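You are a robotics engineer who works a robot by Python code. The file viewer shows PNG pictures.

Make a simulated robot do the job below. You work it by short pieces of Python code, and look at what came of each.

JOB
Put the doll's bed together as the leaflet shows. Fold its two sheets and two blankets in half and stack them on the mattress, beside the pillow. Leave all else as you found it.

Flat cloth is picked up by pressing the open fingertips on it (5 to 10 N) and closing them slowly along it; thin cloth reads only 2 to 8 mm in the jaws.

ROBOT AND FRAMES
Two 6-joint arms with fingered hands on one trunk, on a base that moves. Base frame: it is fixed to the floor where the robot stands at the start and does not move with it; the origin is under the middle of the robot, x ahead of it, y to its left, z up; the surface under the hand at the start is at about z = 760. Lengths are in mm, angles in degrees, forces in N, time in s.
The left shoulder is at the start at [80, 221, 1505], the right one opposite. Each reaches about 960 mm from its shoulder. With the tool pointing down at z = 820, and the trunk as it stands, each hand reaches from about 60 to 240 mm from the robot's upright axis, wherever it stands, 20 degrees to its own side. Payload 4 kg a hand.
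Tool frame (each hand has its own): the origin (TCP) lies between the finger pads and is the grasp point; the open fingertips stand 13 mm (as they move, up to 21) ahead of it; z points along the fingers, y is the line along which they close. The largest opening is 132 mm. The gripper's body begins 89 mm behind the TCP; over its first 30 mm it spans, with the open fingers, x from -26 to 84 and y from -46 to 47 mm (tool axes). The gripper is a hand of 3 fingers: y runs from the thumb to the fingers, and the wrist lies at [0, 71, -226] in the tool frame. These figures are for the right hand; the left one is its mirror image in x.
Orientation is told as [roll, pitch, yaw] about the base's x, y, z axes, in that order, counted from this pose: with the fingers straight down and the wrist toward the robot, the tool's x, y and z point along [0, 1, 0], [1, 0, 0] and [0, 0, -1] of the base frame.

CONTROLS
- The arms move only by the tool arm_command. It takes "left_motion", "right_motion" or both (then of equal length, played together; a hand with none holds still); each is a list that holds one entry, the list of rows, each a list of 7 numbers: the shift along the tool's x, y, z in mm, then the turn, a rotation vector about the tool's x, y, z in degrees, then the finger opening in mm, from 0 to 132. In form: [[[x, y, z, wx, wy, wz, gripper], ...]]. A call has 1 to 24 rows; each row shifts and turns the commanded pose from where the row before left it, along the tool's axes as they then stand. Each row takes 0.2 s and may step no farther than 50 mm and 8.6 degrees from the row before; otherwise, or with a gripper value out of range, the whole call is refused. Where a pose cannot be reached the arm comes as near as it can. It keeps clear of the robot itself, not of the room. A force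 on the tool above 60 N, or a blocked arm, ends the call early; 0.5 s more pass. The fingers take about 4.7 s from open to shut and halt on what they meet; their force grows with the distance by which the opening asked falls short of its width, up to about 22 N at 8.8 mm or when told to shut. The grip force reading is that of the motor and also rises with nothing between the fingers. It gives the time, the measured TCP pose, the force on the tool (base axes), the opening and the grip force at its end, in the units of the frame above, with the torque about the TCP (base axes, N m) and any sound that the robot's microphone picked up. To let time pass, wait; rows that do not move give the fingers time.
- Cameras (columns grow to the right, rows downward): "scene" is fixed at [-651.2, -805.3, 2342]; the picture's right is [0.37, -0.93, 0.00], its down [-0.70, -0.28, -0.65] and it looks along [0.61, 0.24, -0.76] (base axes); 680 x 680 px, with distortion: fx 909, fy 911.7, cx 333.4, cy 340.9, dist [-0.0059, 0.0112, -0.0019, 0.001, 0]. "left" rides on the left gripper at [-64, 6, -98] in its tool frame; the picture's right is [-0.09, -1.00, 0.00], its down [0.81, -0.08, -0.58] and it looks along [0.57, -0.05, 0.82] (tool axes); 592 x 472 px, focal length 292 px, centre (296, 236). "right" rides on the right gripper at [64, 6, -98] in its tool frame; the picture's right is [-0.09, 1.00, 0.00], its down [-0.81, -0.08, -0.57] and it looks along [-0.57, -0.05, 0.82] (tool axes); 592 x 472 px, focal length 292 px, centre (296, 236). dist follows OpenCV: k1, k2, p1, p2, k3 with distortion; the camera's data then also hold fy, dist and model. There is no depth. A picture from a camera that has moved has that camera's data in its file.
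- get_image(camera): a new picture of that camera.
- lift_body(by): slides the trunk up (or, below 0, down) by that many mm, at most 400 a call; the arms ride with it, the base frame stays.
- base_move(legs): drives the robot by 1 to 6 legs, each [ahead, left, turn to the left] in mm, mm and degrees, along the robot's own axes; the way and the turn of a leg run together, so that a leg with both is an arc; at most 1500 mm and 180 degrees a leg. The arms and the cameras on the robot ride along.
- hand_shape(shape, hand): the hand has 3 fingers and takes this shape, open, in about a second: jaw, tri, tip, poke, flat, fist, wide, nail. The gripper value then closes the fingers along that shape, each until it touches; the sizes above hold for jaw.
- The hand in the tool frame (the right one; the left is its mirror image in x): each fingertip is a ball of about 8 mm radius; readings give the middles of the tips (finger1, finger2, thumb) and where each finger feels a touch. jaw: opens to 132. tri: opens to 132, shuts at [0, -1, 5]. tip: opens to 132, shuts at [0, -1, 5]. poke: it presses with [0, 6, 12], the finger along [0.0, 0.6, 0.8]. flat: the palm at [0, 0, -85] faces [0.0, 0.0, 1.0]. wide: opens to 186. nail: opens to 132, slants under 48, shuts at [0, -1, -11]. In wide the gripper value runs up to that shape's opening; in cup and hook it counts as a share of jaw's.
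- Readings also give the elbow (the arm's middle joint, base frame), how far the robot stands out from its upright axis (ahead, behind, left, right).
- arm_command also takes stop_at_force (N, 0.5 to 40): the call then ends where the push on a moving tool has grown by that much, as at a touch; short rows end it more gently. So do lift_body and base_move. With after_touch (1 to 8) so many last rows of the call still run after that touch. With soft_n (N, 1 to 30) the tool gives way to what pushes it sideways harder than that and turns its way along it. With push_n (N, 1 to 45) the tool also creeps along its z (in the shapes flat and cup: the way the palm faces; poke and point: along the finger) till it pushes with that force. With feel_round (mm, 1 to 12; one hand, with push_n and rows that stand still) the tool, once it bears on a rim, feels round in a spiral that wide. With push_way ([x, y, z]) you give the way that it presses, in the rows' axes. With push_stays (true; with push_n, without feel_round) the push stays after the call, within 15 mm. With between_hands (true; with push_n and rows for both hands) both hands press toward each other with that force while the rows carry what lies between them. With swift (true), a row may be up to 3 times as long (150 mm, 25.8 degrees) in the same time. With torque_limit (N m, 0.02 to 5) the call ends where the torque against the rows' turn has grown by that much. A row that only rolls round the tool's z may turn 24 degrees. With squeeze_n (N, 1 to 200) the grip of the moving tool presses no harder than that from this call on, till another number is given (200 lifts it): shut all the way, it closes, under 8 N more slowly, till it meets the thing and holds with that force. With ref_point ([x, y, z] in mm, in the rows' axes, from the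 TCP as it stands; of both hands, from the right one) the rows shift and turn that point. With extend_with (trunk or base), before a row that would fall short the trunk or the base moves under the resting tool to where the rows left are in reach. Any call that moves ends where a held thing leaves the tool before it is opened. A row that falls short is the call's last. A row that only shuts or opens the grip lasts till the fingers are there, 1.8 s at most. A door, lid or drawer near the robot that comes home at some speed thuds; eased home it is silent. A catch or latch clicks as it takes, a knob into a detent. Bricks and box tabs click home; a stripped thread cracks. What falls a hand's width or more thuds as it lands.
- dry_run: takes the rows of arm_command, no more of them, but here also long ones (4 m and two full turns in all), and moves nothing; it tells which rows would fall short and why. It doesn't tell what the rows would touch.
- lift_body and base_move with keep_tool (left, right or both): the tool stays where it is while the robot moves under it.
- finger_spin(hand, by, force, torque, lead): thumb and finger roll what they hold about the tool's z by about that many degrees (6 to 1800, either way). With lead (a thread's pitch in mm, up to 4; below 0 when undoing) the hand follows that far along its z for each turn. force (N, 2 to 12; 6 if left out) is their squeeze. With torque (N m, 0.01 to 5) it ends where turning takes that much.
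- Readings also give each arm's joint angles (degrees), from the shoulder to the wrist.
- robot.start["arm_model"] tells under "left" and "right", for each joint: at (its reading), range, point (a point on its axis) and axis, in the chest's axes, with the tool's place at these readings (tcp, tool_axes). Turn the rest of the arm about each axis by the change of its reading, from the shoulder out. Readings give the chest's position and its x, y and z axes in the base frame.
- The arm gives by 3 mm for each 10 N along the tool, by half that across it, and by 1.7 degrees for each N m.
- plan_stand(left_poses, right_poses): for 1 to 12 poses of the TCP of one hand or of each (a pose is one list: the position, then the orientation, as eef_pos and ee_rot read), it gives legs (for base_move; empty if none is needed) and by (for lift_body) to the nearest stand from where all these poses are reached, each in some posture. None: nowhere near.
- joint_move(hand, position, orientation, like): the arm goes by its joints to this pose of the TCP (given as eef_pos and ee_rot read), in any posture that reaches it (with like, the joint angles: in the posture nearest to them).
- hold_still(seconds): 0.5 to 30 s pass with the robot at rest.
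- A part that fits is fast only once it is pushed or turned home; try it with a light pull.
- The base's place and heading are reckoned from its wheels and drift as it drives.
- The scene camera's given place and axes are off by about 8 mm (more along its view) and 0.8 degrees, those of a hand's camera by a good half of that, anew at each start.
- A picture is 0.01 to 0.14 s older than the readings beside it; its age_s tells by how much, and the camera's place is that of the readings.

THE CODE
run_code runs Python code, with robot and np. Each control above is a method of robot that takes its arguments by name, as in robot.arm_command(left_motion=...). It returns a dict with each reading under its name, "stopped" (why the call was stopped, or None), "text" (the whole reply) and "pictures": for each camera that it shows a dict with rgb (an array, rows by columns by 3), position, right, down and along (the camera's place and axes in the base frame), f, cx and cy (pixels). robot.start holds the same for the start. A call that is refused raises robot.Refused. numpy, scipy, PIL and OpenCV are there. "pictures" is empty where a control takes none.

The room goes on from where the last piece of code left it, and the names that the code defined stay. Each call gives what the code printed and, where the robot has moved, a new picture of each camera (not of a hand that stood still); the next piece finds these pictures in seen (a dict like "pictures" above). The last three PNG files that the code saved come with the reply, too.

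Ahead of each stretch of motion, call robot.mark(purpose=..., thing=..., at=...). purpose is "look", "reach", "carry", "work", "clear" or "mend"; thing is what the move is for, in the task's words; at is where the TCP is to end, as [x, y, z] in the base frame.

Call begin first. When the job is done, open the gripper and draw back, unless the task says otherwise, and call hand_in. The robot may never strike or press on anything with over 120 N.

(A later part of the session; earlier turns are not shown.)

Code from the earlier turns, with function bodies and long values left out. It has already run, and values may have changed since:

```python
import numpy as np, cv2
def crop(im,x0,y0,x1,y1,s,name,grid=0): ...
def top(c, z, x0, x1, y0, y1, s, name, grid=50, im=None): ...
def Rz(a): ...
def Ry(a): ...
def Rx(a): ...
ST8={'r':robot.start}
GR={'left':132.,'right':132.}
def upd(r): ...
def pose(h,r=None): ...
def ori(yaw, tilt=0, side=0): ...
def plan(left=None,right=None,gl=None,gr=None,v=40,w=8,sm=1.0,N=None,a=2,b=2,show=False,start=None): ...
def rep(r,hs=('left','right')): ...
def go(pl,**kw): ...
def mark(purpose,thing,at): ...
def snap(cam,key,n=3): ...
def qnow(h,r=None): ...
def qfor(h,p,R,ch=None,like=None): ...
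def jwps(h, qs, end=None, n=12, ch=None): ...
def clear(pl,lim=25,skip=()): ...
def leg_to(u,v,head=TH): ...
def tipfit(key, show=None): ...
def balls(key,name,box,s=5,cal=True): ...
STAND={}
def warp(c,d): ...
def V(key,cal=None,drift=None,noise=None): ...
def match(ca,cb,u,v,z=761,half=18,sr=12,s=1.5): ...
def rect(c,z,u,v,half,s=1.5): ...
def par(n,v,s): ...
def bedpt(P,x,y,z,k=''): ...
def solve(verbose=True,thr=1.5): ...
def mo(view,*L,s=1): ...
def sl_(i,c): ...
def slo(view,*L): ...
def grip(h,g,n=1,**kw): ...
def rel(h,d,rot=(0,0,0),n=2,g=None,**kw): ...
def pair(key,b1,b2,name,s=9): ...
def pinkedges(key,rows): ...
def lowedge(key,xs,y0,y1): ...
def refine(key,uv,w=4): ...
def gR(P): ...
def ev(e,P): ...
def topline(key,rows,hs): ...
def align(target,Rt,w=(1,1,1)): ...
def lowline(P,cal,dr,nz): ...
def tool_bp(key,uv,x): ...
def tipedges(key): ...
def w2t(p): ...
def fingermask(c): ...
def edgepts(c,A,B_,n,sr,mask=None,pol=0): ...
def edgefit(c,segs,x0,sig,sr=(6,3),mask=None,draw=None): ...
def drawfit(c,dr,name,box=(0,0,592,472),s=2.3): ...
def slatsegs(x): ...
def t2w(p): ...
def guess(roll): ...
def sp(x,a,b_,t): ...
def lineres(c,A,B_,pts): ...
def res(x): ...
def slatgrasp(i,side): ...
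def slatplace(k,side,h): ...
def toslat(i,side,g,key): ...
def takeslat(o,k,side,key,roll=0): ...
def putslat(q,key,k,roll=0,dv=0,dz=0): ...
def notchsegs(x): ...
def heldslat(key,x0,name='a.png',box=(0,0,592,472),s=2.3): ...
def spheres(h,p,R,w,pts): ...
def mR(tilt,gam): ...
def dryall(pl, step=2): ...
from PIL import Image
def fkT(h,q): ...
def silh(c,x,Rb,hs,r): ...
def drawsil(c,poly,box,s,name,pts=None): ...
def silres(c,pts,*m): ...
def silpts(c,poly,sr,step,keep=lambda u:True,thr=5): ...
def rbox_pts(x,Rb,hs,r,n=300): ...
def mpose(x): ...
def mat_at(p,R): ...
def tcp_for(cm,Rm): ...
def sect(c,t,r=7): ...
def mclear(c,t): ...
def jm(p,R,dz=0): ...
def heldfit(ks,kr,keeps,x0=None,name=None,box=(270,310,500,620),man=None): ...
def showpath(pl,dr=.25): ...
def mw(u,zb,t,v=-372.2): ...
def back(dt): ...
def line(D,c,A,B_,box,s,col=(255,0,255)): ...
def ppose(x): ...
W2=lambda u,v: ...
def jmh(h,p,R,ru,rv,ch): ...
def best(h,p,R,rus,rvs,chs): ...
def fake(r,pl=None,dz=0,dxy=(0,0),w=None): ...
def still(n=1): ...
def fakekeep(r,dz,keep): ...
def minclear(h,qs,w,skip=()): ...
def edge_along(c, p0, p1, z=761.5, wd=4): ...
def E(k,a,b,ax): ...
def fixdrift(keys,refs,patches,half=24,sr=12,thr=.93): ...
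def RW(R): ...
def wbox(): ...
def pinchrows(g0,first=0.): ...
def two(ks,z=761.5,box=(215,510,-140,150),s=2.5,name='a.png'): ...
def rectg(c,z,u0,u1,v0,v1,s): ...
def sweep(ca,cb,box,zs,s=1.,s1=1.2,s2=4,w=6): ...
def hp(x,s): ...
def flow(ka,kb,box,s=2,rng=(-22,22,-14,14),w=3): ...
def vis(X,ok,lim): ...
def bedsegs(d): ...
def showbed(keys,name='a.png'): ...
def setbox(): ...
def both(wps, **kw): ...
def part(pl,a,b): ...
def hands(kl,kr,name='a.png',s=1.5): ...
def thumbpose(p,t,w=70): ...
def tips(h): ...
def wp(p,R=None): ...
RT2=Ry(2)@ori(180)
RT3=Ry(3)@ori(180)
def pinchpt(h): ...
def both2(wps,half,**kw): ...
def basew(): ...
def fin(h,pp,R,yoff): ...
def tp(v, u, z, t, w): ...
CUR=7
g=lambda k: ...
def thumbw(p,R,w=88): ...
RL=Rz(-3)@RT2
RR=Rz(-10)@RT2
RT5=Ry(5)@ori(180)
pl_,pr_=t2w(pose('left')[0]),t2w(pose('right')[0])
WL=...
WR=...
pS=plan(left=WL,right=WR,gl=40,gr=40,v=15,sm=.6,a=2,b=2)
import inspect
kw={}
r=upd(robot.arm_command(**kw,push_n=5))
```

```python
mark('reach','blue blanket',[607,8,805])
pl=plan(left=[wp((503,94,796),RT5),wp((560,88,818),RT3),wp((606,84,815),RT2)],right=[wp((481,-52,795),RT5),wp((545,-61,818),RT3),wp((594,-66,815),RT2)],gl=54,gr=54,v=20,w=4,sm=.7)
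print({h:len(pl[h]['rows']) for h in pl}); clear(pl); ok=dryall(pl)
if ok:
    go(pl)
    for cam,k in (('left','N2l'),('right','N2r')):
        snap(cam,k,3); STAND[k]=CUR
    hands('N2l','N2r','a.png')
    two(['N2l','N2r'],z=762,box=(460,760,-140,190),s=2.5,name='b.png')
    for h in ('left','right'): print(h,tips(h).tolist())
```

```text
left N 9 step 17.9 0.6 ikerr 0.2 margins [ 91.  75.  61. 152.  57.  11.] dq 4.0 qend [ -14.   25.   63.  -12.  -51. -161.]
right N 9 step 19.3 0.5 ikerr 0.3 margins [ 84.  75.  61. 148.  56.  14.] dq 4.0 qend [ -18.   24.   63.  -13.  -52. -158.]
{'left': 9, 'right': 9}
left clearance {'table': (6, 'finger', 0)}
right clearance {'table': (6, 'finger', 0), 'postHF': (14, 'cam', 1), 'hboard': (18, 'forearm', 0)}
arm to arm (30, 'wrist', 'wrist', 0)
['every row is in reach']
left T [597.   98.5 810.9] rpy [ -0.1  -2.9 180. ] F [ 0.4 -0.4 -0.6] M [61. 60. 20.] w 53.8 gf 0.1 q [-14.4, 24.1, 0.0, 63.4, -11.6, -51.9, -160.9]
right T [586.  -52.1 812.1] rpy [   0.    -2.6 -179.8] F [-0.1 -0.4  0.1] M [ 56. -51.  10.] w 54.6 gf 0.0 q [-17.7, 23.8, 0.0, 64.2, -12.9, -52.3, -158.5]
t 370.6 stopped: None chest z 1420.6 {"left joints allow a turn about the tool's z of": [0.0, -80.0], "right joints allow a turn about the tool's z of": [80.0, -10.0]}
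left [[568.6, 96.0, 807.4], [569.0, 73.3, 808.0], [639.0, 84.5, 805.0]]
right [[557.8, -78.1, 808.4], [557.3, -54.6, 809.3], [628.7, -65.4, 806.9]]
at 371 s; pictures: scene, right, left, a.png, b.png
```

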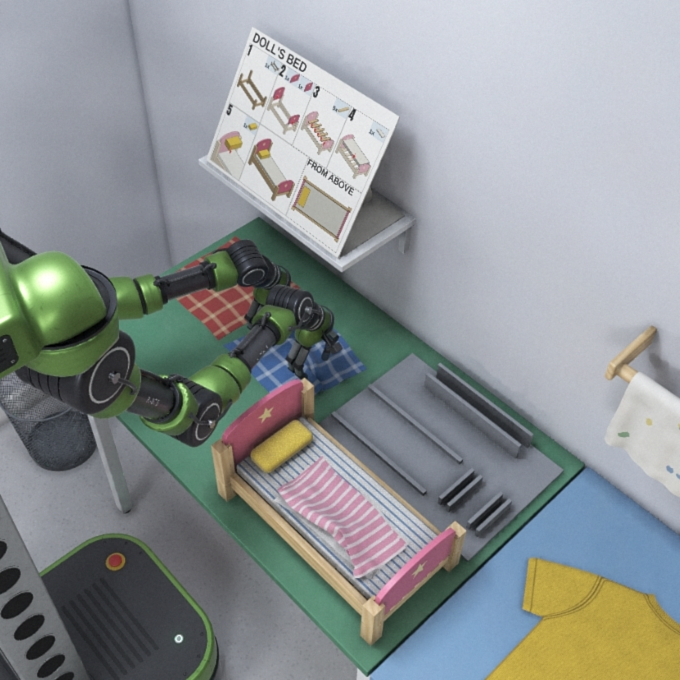

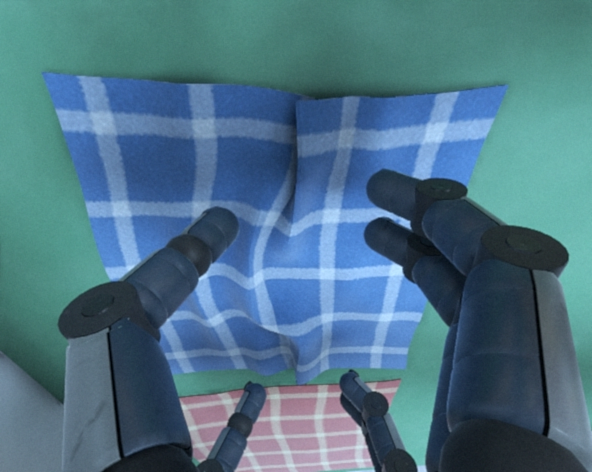

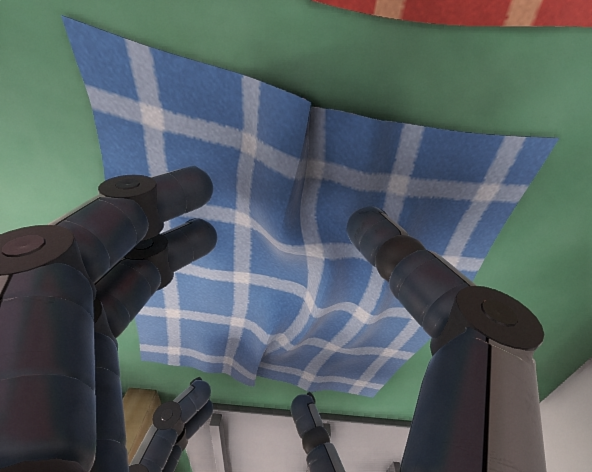

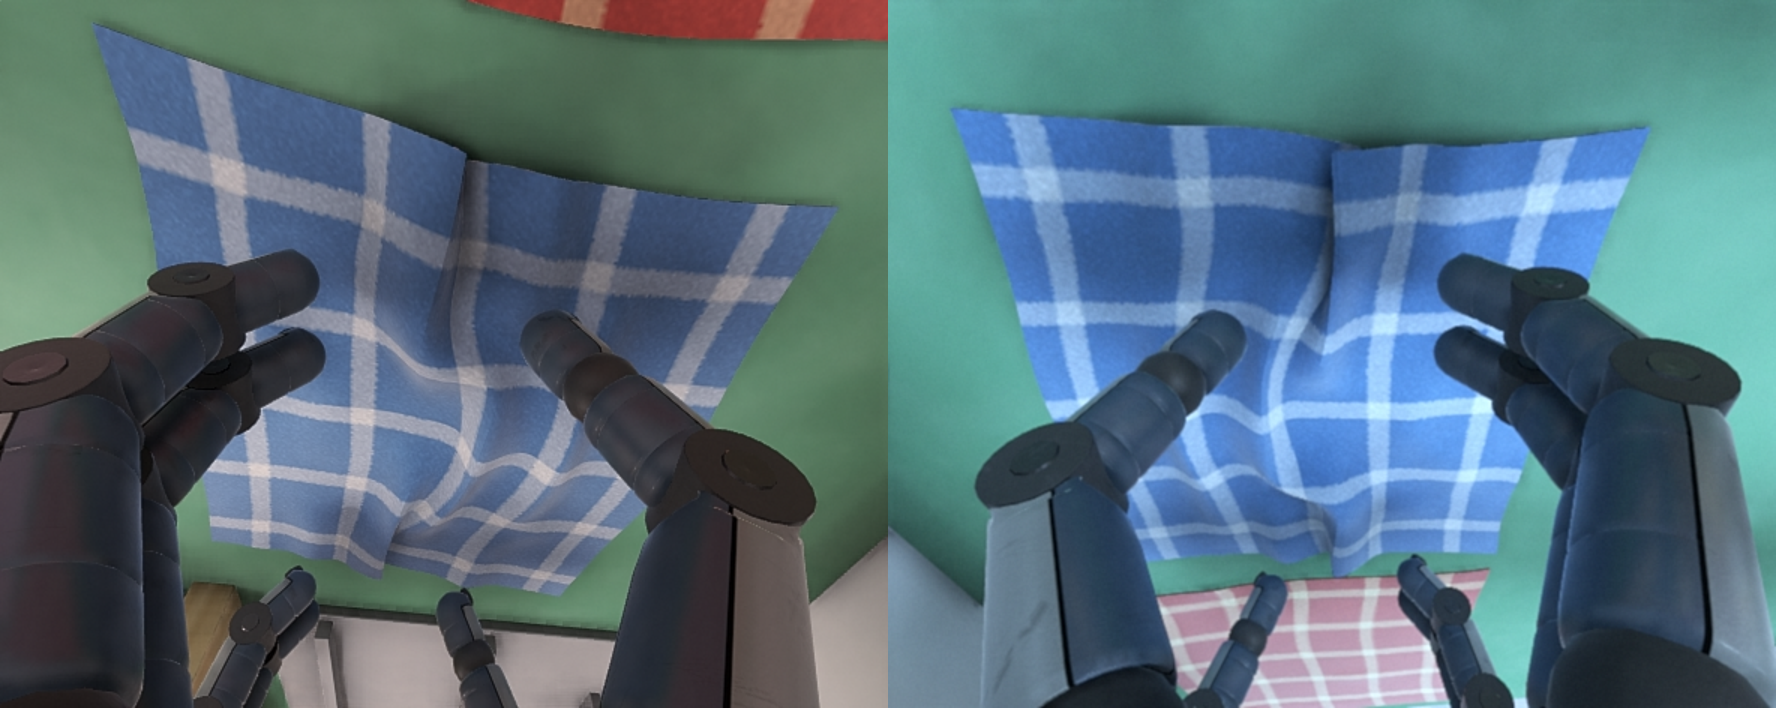

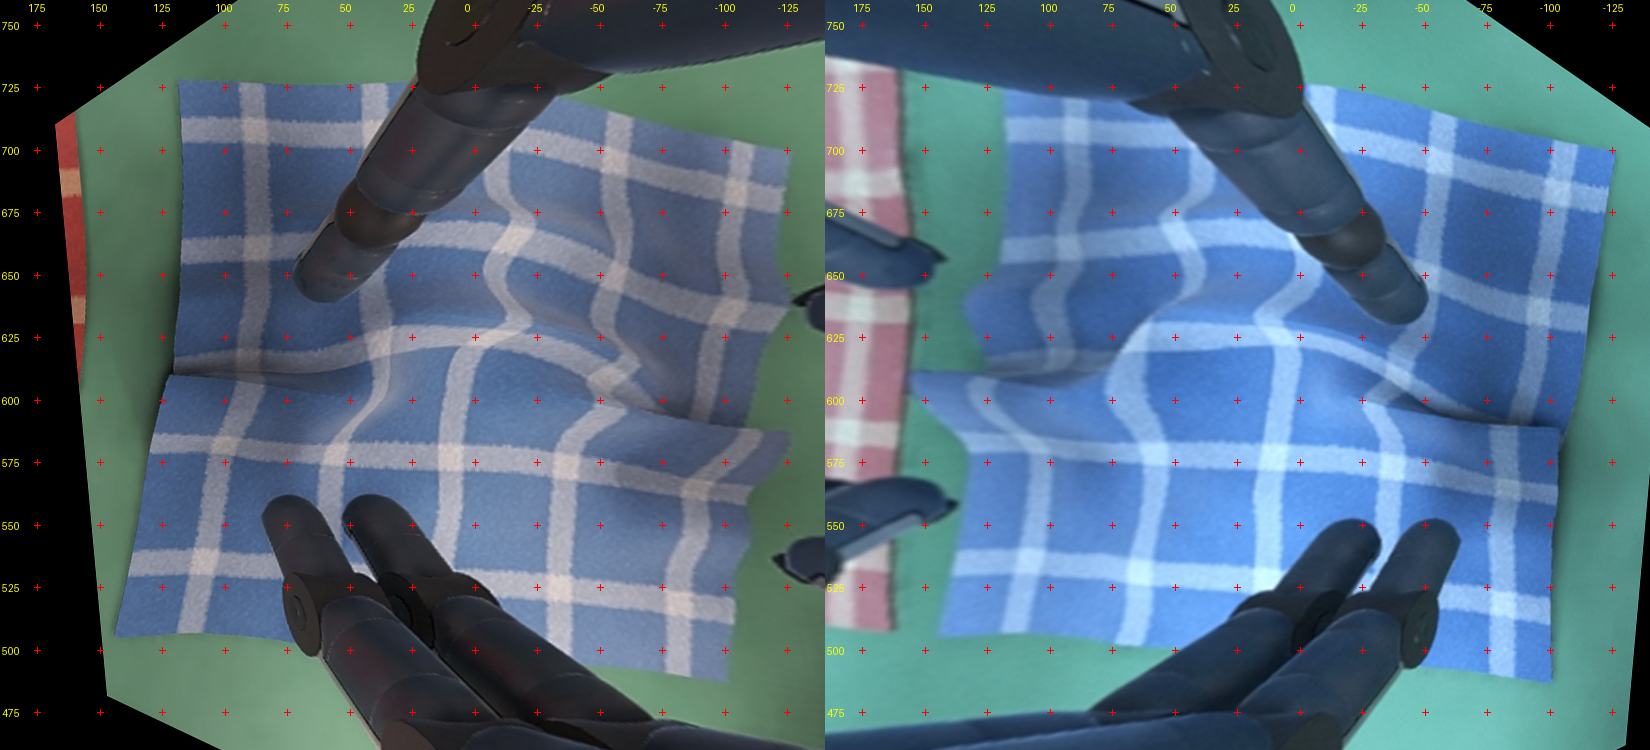

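```python
R15=Ry(1.3)@ori(180)
mark('reach','blue blanket',w2t(np.array([603,8,776.])).round().tolist())
pl=plan(left=[wp((610.5,87,797),R15),wp((611,87,779),R15)],right=[wp((596,-70,797),R15),wp((596.5,-70,779),R15)],gl=38,gr=38,v=7,w=2,sm=.7)
for h in pl:
    for i,row in enumerate(pl[h]['rows']): row[6]=38
print({h:len(pl[h]['rows']) for h in pl}); clear(pl); ok=dryall(pl)
if ok:
    go(pl)
    for cam,k in (('left','N3l'),('right','N3r')):
        snap(cam,k,3); STAND[k]=CUR
    hands('N3l','N3r','a.png')
    two(['N3l','N3r'],z=762,box=(460,760,-140,190),s=2.5,name='b.png')
    for h in ('left','right'): print(h,tips(h).tolist())
```

```text
left N 7 step 6.7 0.6 ikerr 0.1 margins [ 93.  91.  52. 151.  64.  11.] dq 2.0 qend [ -14.   26.   54.  -13.  -43. -159.]
right N 7 step 6.8 0.5 ikerr 0.1 margins [ 89.  90.  53. 149.  64.  14.] dq 2.0 qend [ -17.   25.   55.  -15.  -44. -156.]
{'left': 7, 'right': 7}
left clearance {'table': (6, 'finger', 6)}
right clearance {'table': (6, 'finger', 6)}
arm to arm (36, 'wrist', 'wrist', 0)
['every row is in reach']
left T [605.3 100.1 779.3] rpy [  0.2  -1.2 180. ] F [ 0.3  0.  -0.2] M [-16.  59.  10.] w 36.9 gf 0.1 q [-14.0, 25.8, 0.0, 55.2, -13.1, -43.6, -158.9]
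right T [590.4 -56.3 779.2] rpy [   0.    -1.4 -179.9] F [-0.6  0.2 -0.3] M [ -18. -129.   10.] w 38.5 gf 0.0 q [-17.3, 24.9, 0.0, 56.6, -14.5, -44.8, -156.6]
t 372.4 stopped: None chest z 1420.6 {"left joints allow a turn about the tool's z of": [0.0, -60.0], "right joints allow a turn about the tool's z of": [60.0, -10.0]}
left [[585.1, 98.9, 773.9], [585.0, 74.4, 775.1], [639.6, 86.0, 774.4]]
right [[571.0, -82.0, 774.6], [569.7, -58.7, 774.7], [624.3, -69.6, 774.4]]
at 372 s; pictures: scene, right, left, a.png, b.png
```

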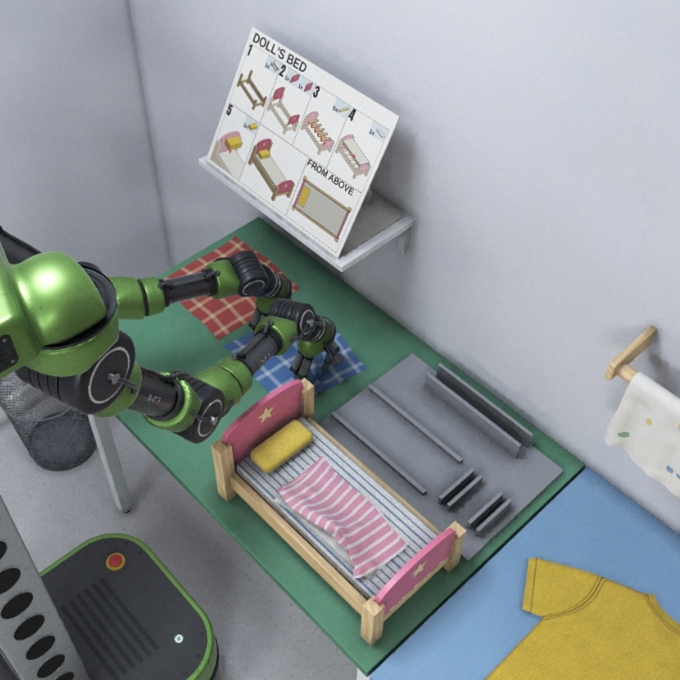

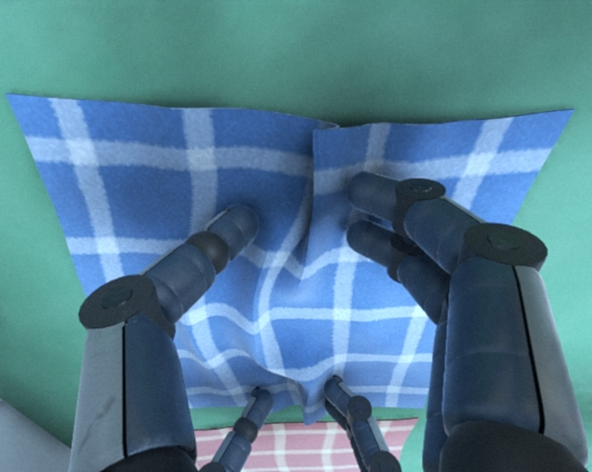

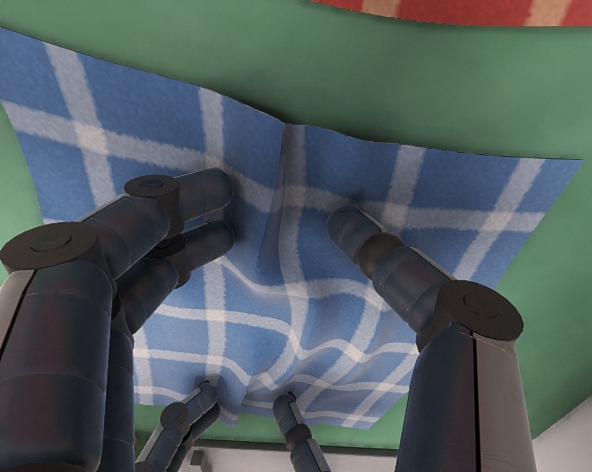

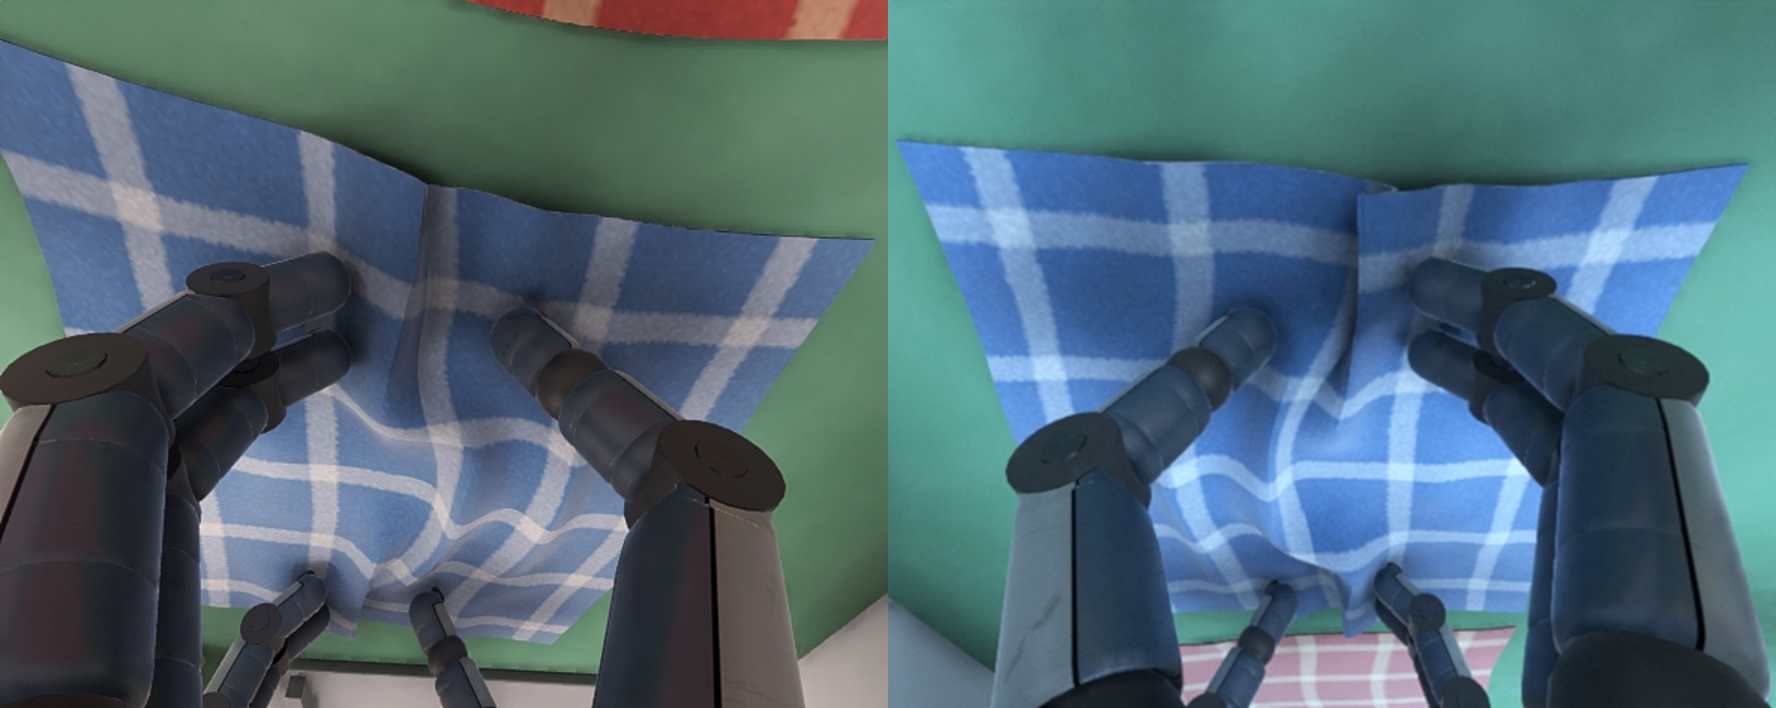

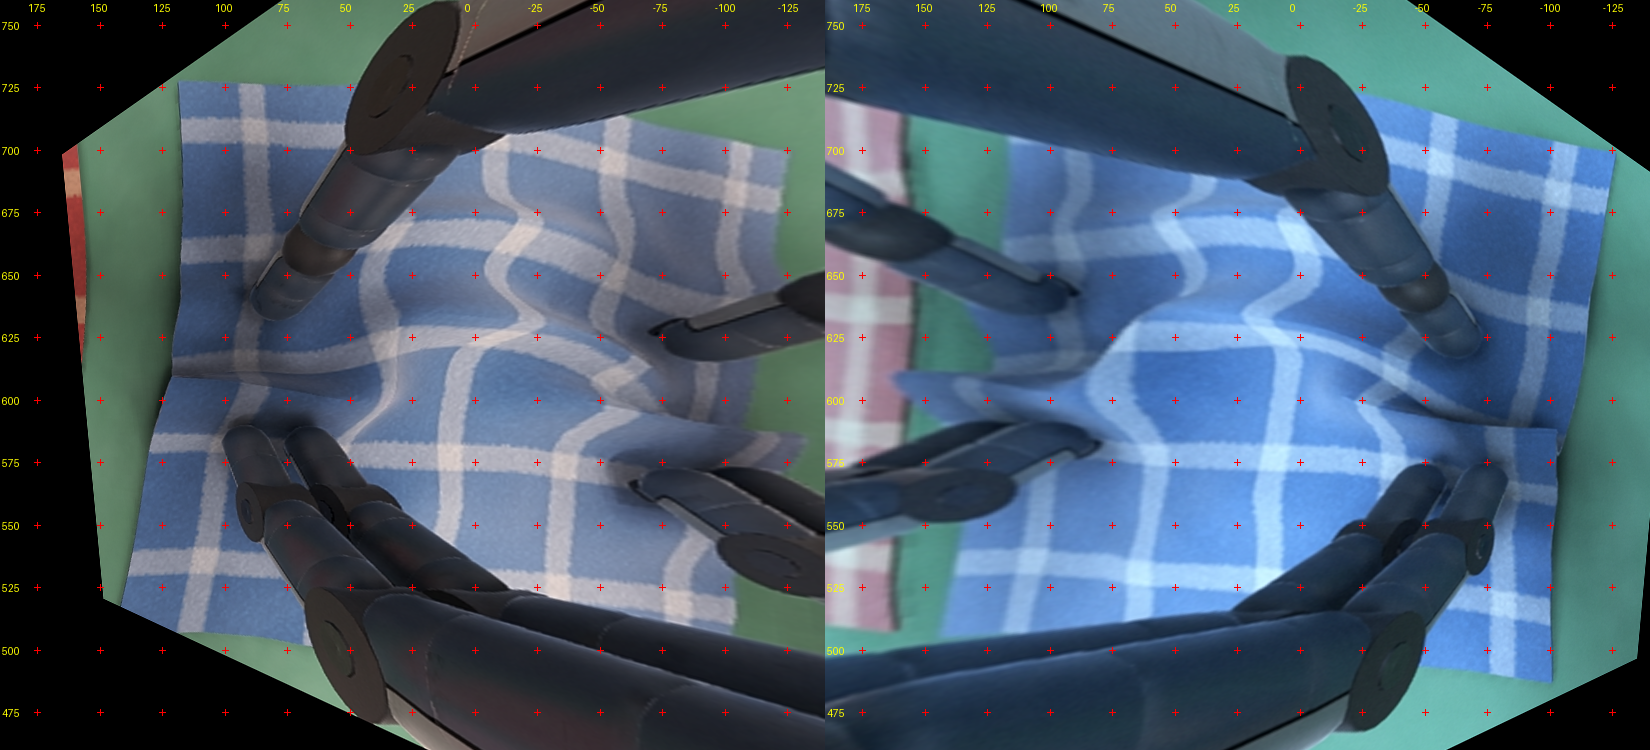

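```python
mark('work','blue blanket',w2t(np.array([603,8,774.])).round().tolist())
rows=[[0,0,2,0,0,0,38],[0,0,1.2,0,0,0,38]]+[[0,0,0,0,0,0,38]]*3
r=upd(robot.arm_command(left_motion=[rows],right_motion=[rows],push_n=7)); rep(r)
for h in ('left','right'): print(h,tips(h).tolist(), r.get(h+'_touch'))
print([k for k in r.keys()])
```

```text
left T [606.1 100.4 774.9] rpy [  0.1  -0.7 180. ] F [-1.1  0.9  7.8] M [ 12. -50.  40.] w 37.7 gf 0.0 q [-14.0, 26.4, 0.0, 53.1, -13.7, -41.9, -158.2]
right T [590.8 -56.2 775.3] rpy [   0.    -0.8 -179.9] F [-1.6 -1.7  7.3] M [ -22. -218.    0.] w 38.0 gf 0.1 q [-17.3, 25.3, 0.0, 55.0, -15.3, -43.2, -155.8]
t 374.1 stopped: None chest z 1420.7 {'left_mean force': [-0.47, 1.22, 8.39], 'right_mean force': [-1.93, -1.14, 8.33], "left joints allow a turn about the tool's z of": [0.0, -60.0], "right joints allow a turn about the tool's z of": [60.0, -10.0]}
left [[585.5, 98.5, 770.6], [585.9, 74.8, 770.4], [639.6, 86.7, 770.5]] None
right [[571.4, -81.9, 770.5], [570.2, -58.6, 770.5], [624.4, -69.7, 770.8]] None
['stopped', 'text', 'time_s', 'left_eef_pos', 'left_ee_rot', 'left_wrist_force', 'left_mean force', 'left_ft_torque', 'left_width', 'left_grip_force', 'left_shape', 'left_fingertips', 'left_joint angles', 'left_elbow', 'right_eef_pos', 'right_ee_rot', 'right_wrist_force', 'right_mean force', 'right_ft_torque', 'right_width', 'right_grip_force', 'right_shape', 'right_fingertips', 'right_joint angles', 'right_elbow', "left joints allow a turn about the tool's z of", "right joints allow a turn about the tool's z of", 'trunk travel left (down, up)', 'robot x, y, heading', 'stands out', 'chest position', 'chest axes', 'pictures']
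at 374 s; pictures: scene, right, left
```

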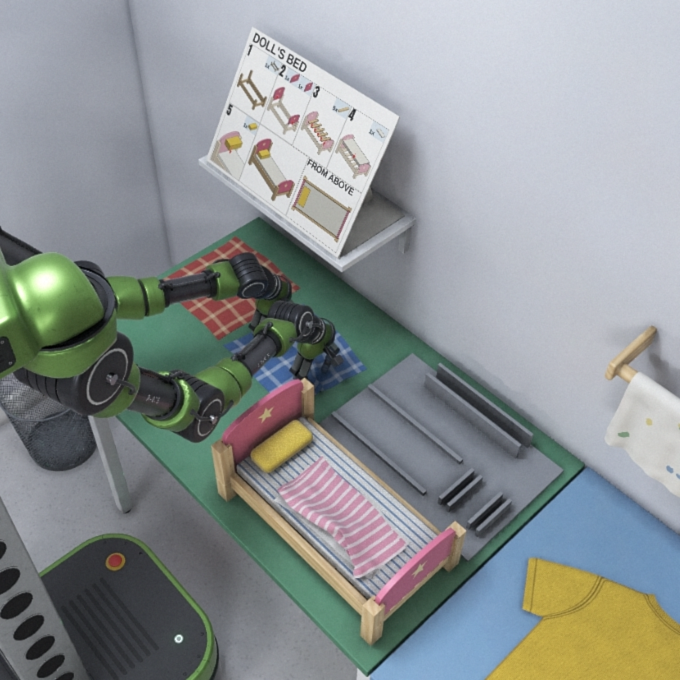

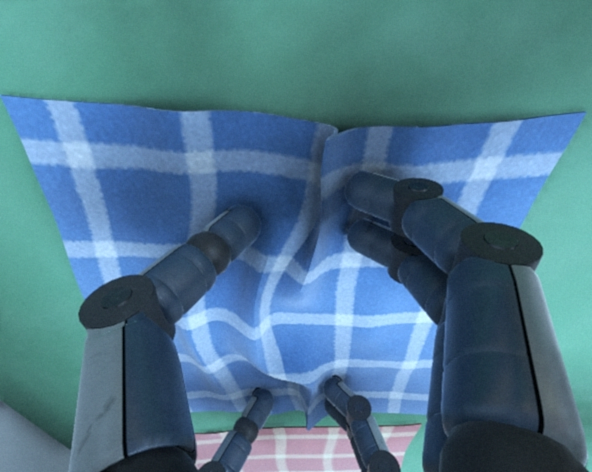

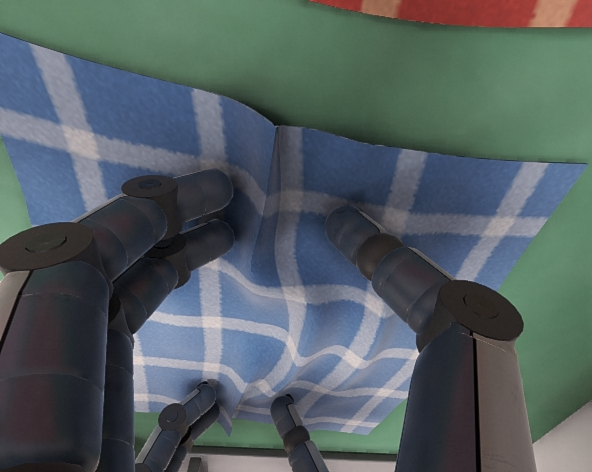

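```python
grip(['left','right'],0)
for cam,k in (('left','N4l'),('right','N4r')):
    snap(cam,k,3); STAND[k]=CUR
hands('N4l','N4r','a.png')
two(['N4l','N4r'],z=762,box=(460,760,-140,190),s=2.5,name='b.png')
for h in ('left','right'): print(h,tips(h).tolist())
```

```text
left T [605.5 100.1 772.6] rpy [  0.1  -0.8 180. ] F [-1.  -0.5  3. ] M [ 21.  75. -10.] w 3.6 gf 22.3 q [-14.1, 26.2, 0.0, 53.2, -13.9, -41.8, -158.1]
right T [591.1 -56.1 772.9] rpy [  -0.1   -1.1 -179.9] F [-0.4 -0.8  3.8] M [ 25. -55.  20.] w 13.0 gf 21.9 q [-17.3, 25.4, 0.0, 54.6, -15.1, -43.1, -155.9]
t 377.1 stopped: None chest z 1420.7 {'left_mean force': [0.47, 0.1, 6.09], 'right_mean force': [-0.43, -1.38, 6.95], "left joints allow a turn about the tool's z of": [0.0, -60.0], "right joints allow a turn about the tool's z of": [60.0, -10.0]}
[[[-11.3, -2.5, 1.7], [12.1, -4.2, 2.0], [-0.3, -8.9, 0.7]], [[12.1, 2.4, 0.9], [-11.7, -0.6, 1.6], [-0.3, -15.7, 0.8]]]
left [[614.6, 97.5, 770.8], [616.2, 74.1, 770.6], [620.9, 86.5, 771.8]]
right [[595.1, -82.0, 772.0], [598.0, -58.2, 771.3], [613.1, -69.6, 771.8]]
at 377 s; pictures: scene, right, left, a.png, b.png
```

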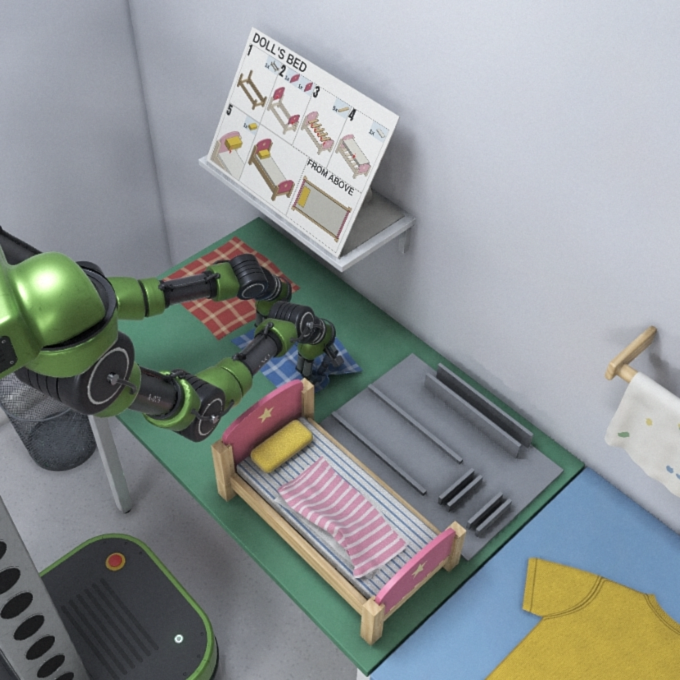

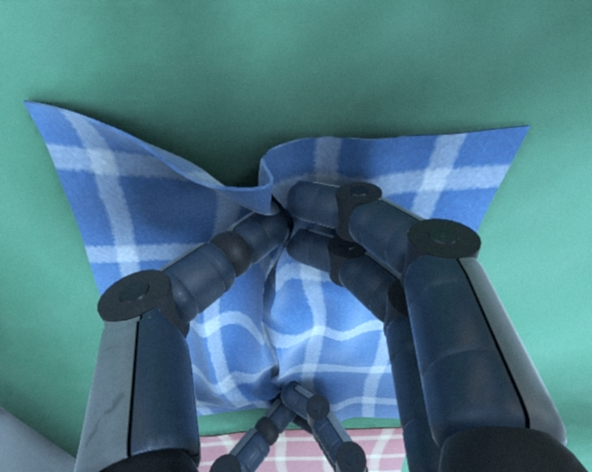

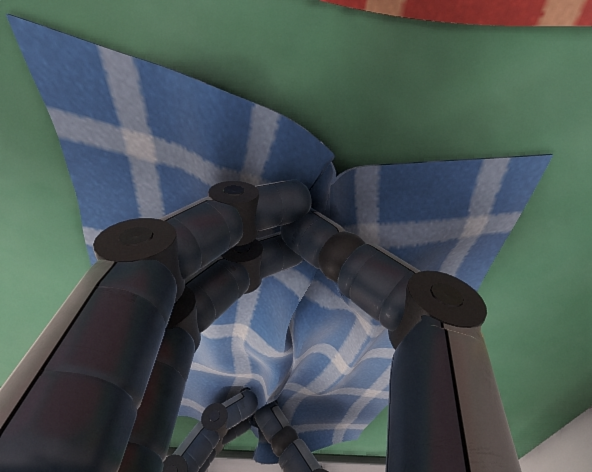

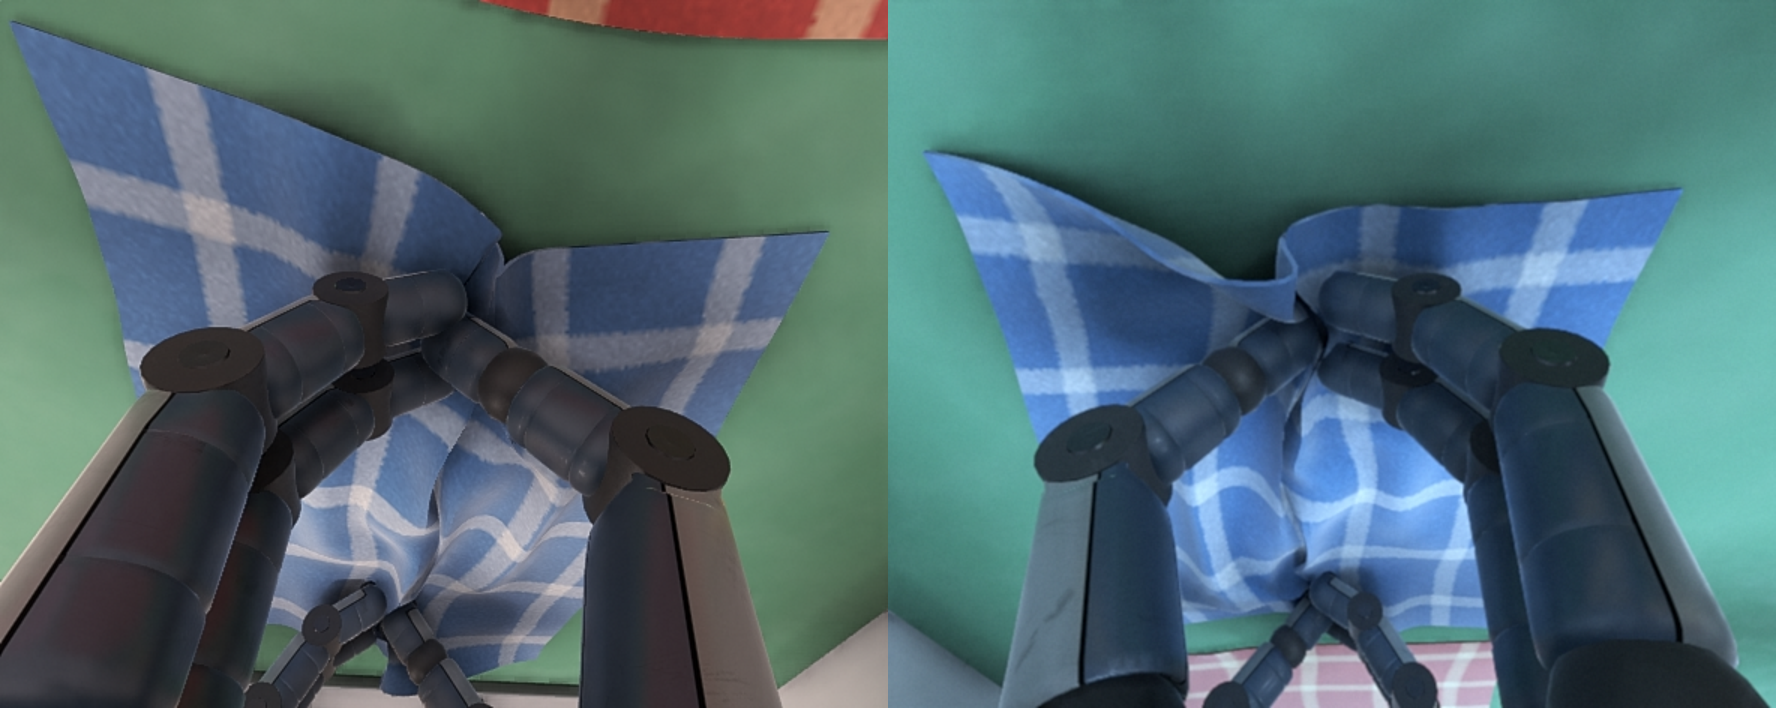

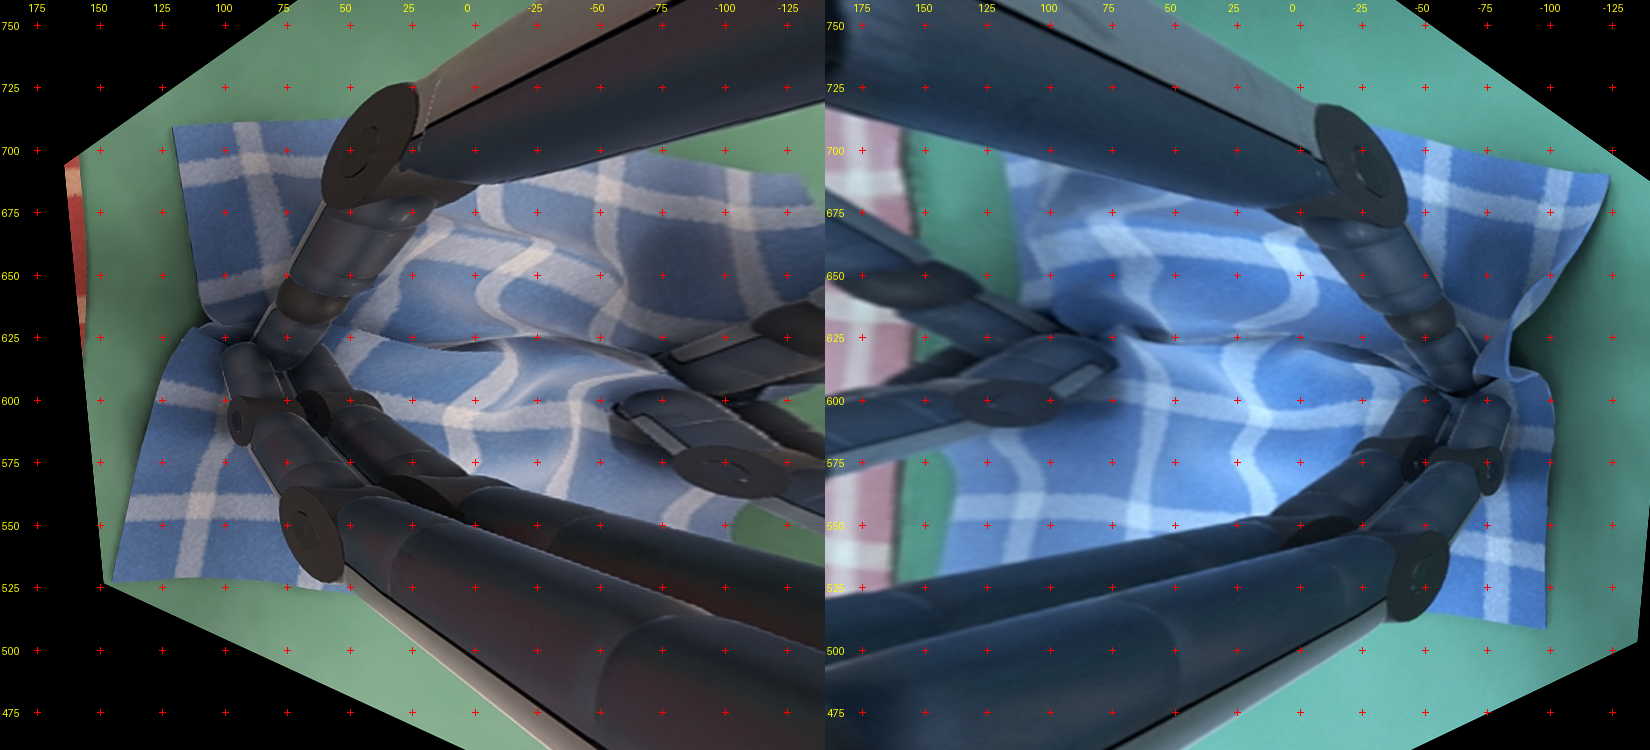

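```python
a=crop(V('N4l')['rgb'],220,110,420,330,4.4,None); b=crop(V('N4r')['rgb'],210,330,380,450,5.2,None)
I=Image.new('RGB',(a.width+b.width,max(a.height,b.height))); I.paste(a,(0,0)); I.paste(b,(a.width,0)); I.save('a.png')
a=crop(V('N4r')['rgb'],190,110,390,330,4.4,None); b=crop(V('N4l')['rgb'],190,340,360,472,5.2,None)
I=Image.new('RGB',(a.width+b.width,max(a.height,b.height))); I.paste(a,(0,0)); I.paste(b,(a.width,0)); I.save('b.png')
print(ST8['r']['text'])
```

```text
time_s: 377.1
left_eef_pos: [592.9, -158.5, 772.6]
left_ee_rot: [0.1, -0.8, 155.6]
left_wrist_force: [-1.1, -0.1, 3.0]
left_mean force: [0.47, 0.1, 6.09]
left_ft_torque: [0.05, 0.06, -0.01]
left_width: 3.6
left_grip_force: 22.3
left_shape: jaw
left_fingertips: [[-11.3, -2.5, 1.7], [12.1, -4.2, 2.0], [-0.3, -8.9, 0.7]]
left_joint angles: [-14.1, 26.2, 0.0, 53.2, -13.9, -41.8, -158.1]
left_elbow: [274.0, 78.0, 1101.0]
right_eef_pos: [515.4, -294.8, 772.9]
right_ee_rot: [-0.1, -1.1, 155.8]
right_wrist_force: [-0.7, -0.6, 3.8]
right_mean force: [-0.43, -1.38, 6.95]
right_ft_torque: [0.0, -0.06, 0.02]
right_width: 13.0
right_grip_force: 21.9
right_shape: jaw
right_fingertips: [[12.1, 2.4, 0.9], [-11.7, -0.6, 1.6], [-0.3, -15.7, 0.8]]
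right_joint angles: [-17.3, 25.4, 0.0, 54.6, -15.1, -43.1, -155.9]
right_elbow: [126.0, -222.0, 1098.0]
left joints allow a turn about the tool's z of: [0.0, -60.0]
right joints allow a turn about the tool's z of: [60.0, -10.0]
trunk travel left (down, up): [-673.0, 167.0]
robot x, y, heading: [-45.3, 38.2, -24.8]
stands out: [720.0, 290.0, 310.0, 310.0]
chest position: [-44.1, 36.2, 1420.7]
chest axes: [[0.9061, -0.423, -0.0021], [0.423, 0.9062, 0.0001], [0.0018, -0.001, 1.0]]
at 377 s; pictures: a.png, b.png
```

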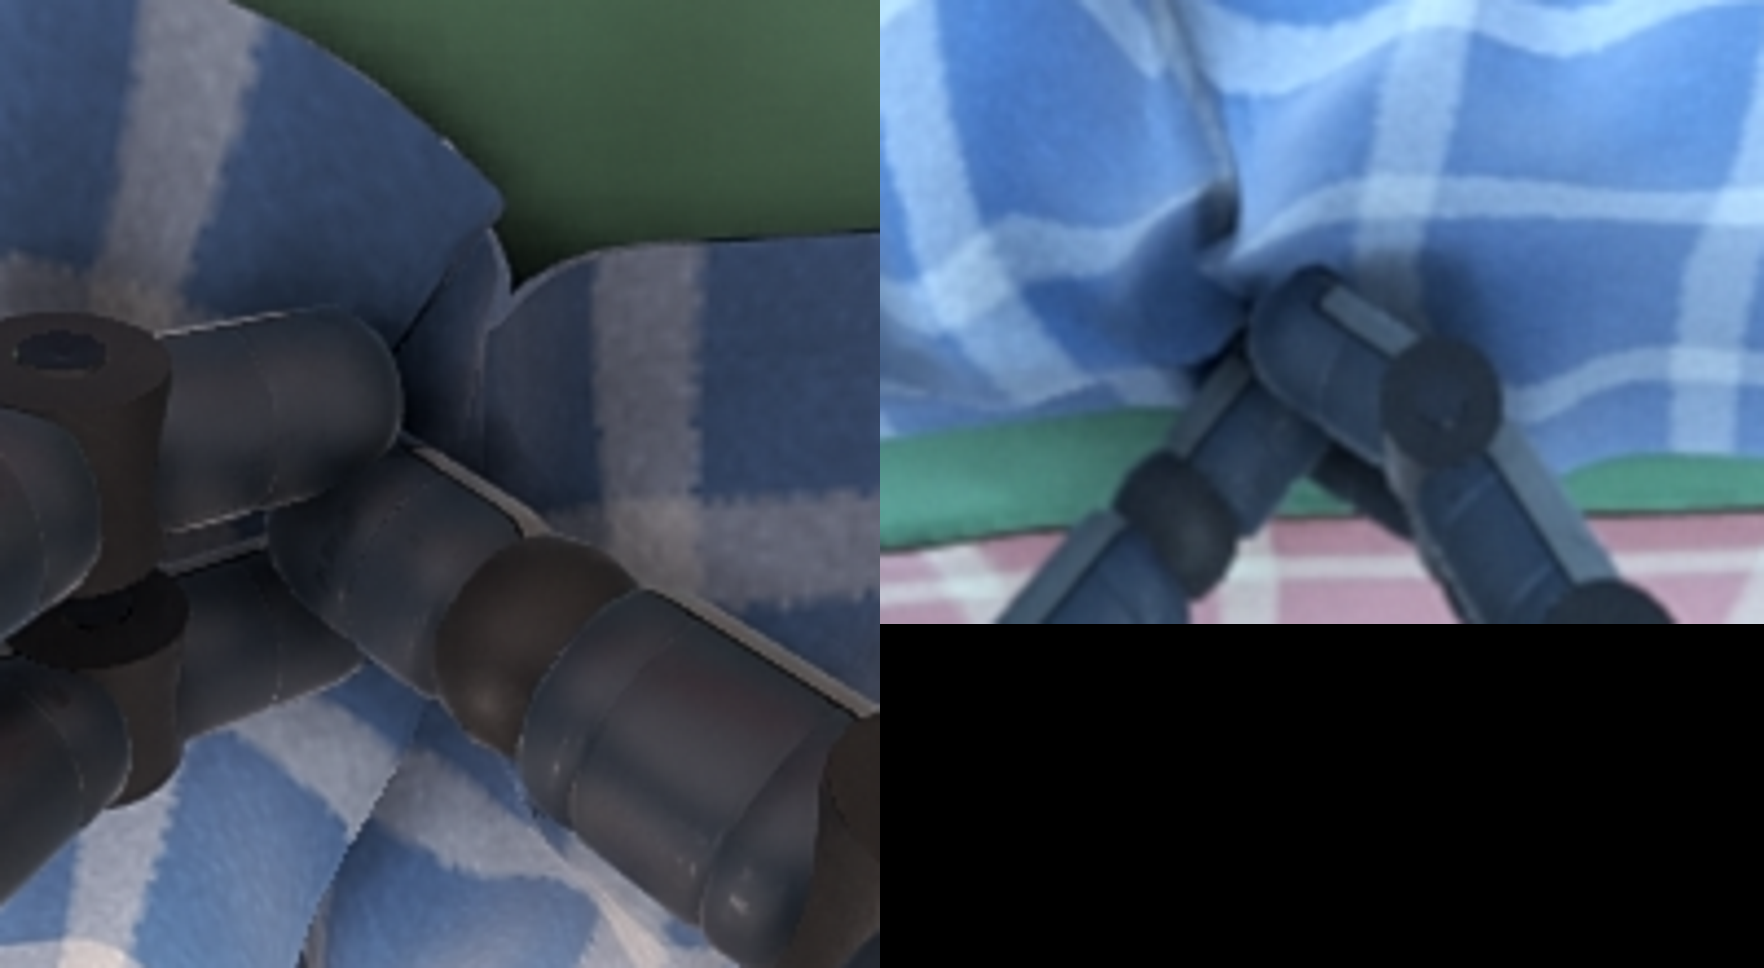

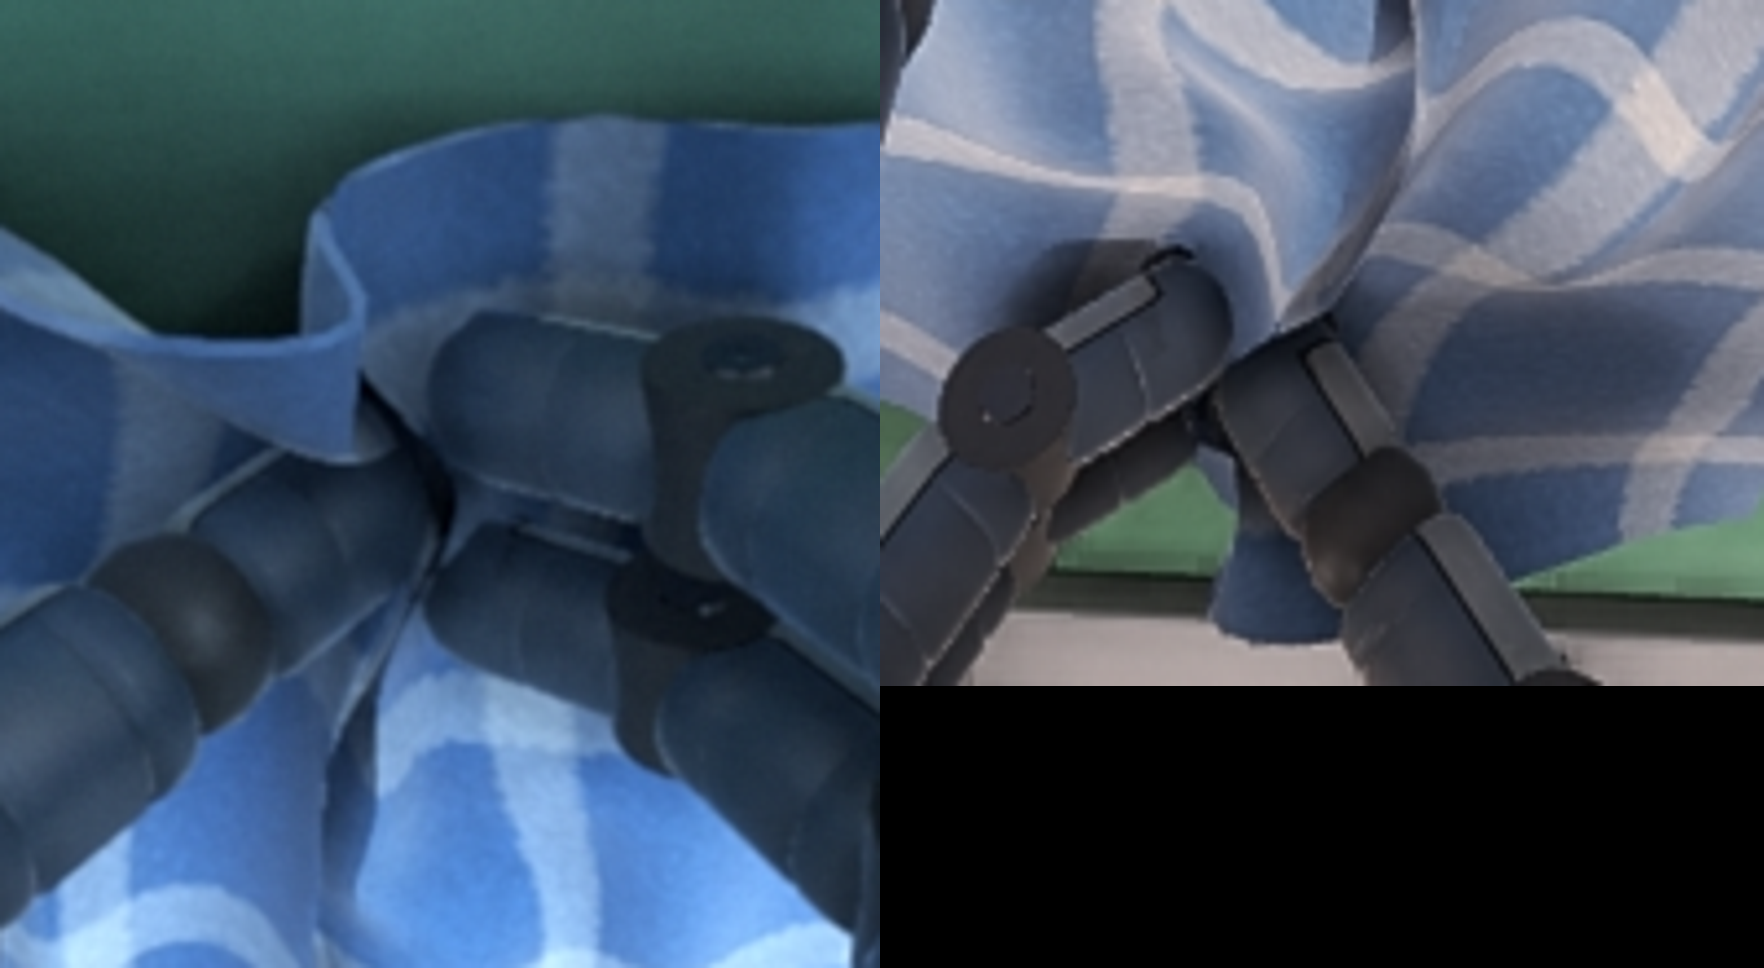

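```python
mark('carry','blue blanket',w2t(np.array([603,8,803.])).round().tolist())
rows=[[0,0,-d,0,0,0,0] for d in (2,4,6,7,7,5,3)]
r=upd(robot.arm_command(left_motion=[rows],right_motion=[rows])); rep(r)
for cam,k in (('left','N5l'),('right','N5r')):
    snap(cam,k,3); STAND[k]=CUR
hands('N5l','N5r','a.png')
two(['N5l','N5r'],z=762,box=(460,760,-140,190),s=2.5,name='b.png')
for h in ('left','right'): print(h,tips(h).tolist())
```

```text
left T [605.9 100.6 802. ] rpy [  0.   -0.8 180. ] F [ 0.3 -0.3 -0.7] M [42. 52.  0.] w 1.8 gf 11.0 q [-14.0, 24.5, 0.0, 60.9, -12.5, -47.7, -160.0]
right T [590.8 -55.9 802.1] rpy [   0.    -1.3 -179.8] F [ 0.2 -0.4 -0.5] M [ 68.  20. -10.] w 10.7 gf 21.9 q [-17.3, 23.8, 0.0, 62.1, -13.7, -49.0, -157.9]
t 378.9 stopped: stopped in row 7 (left hand): the held thing left the tool; the commanded pose is now the measured one chest z 1420.6 {"left joints allow a turn about the tool's z of": [0.0, -80.0], "right joints allow a turn about the tool's z of": [80.0, -10.0], 'stopped in row 7 (left hand)': 'the held thing left the tool; the commanded pose is now the measured one'}
left [[614.6, 98.3, 799.7], [615.7, 74.9, 800.3], [620.1, 86.8, 801.9]]
right [[595.5, -81.4, 800.9], [598.3, -58.0, 799.2], [611.8, -70.4, 801.2]]
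at 379 s; pictures: scene, right, left, a.png, b.png
```

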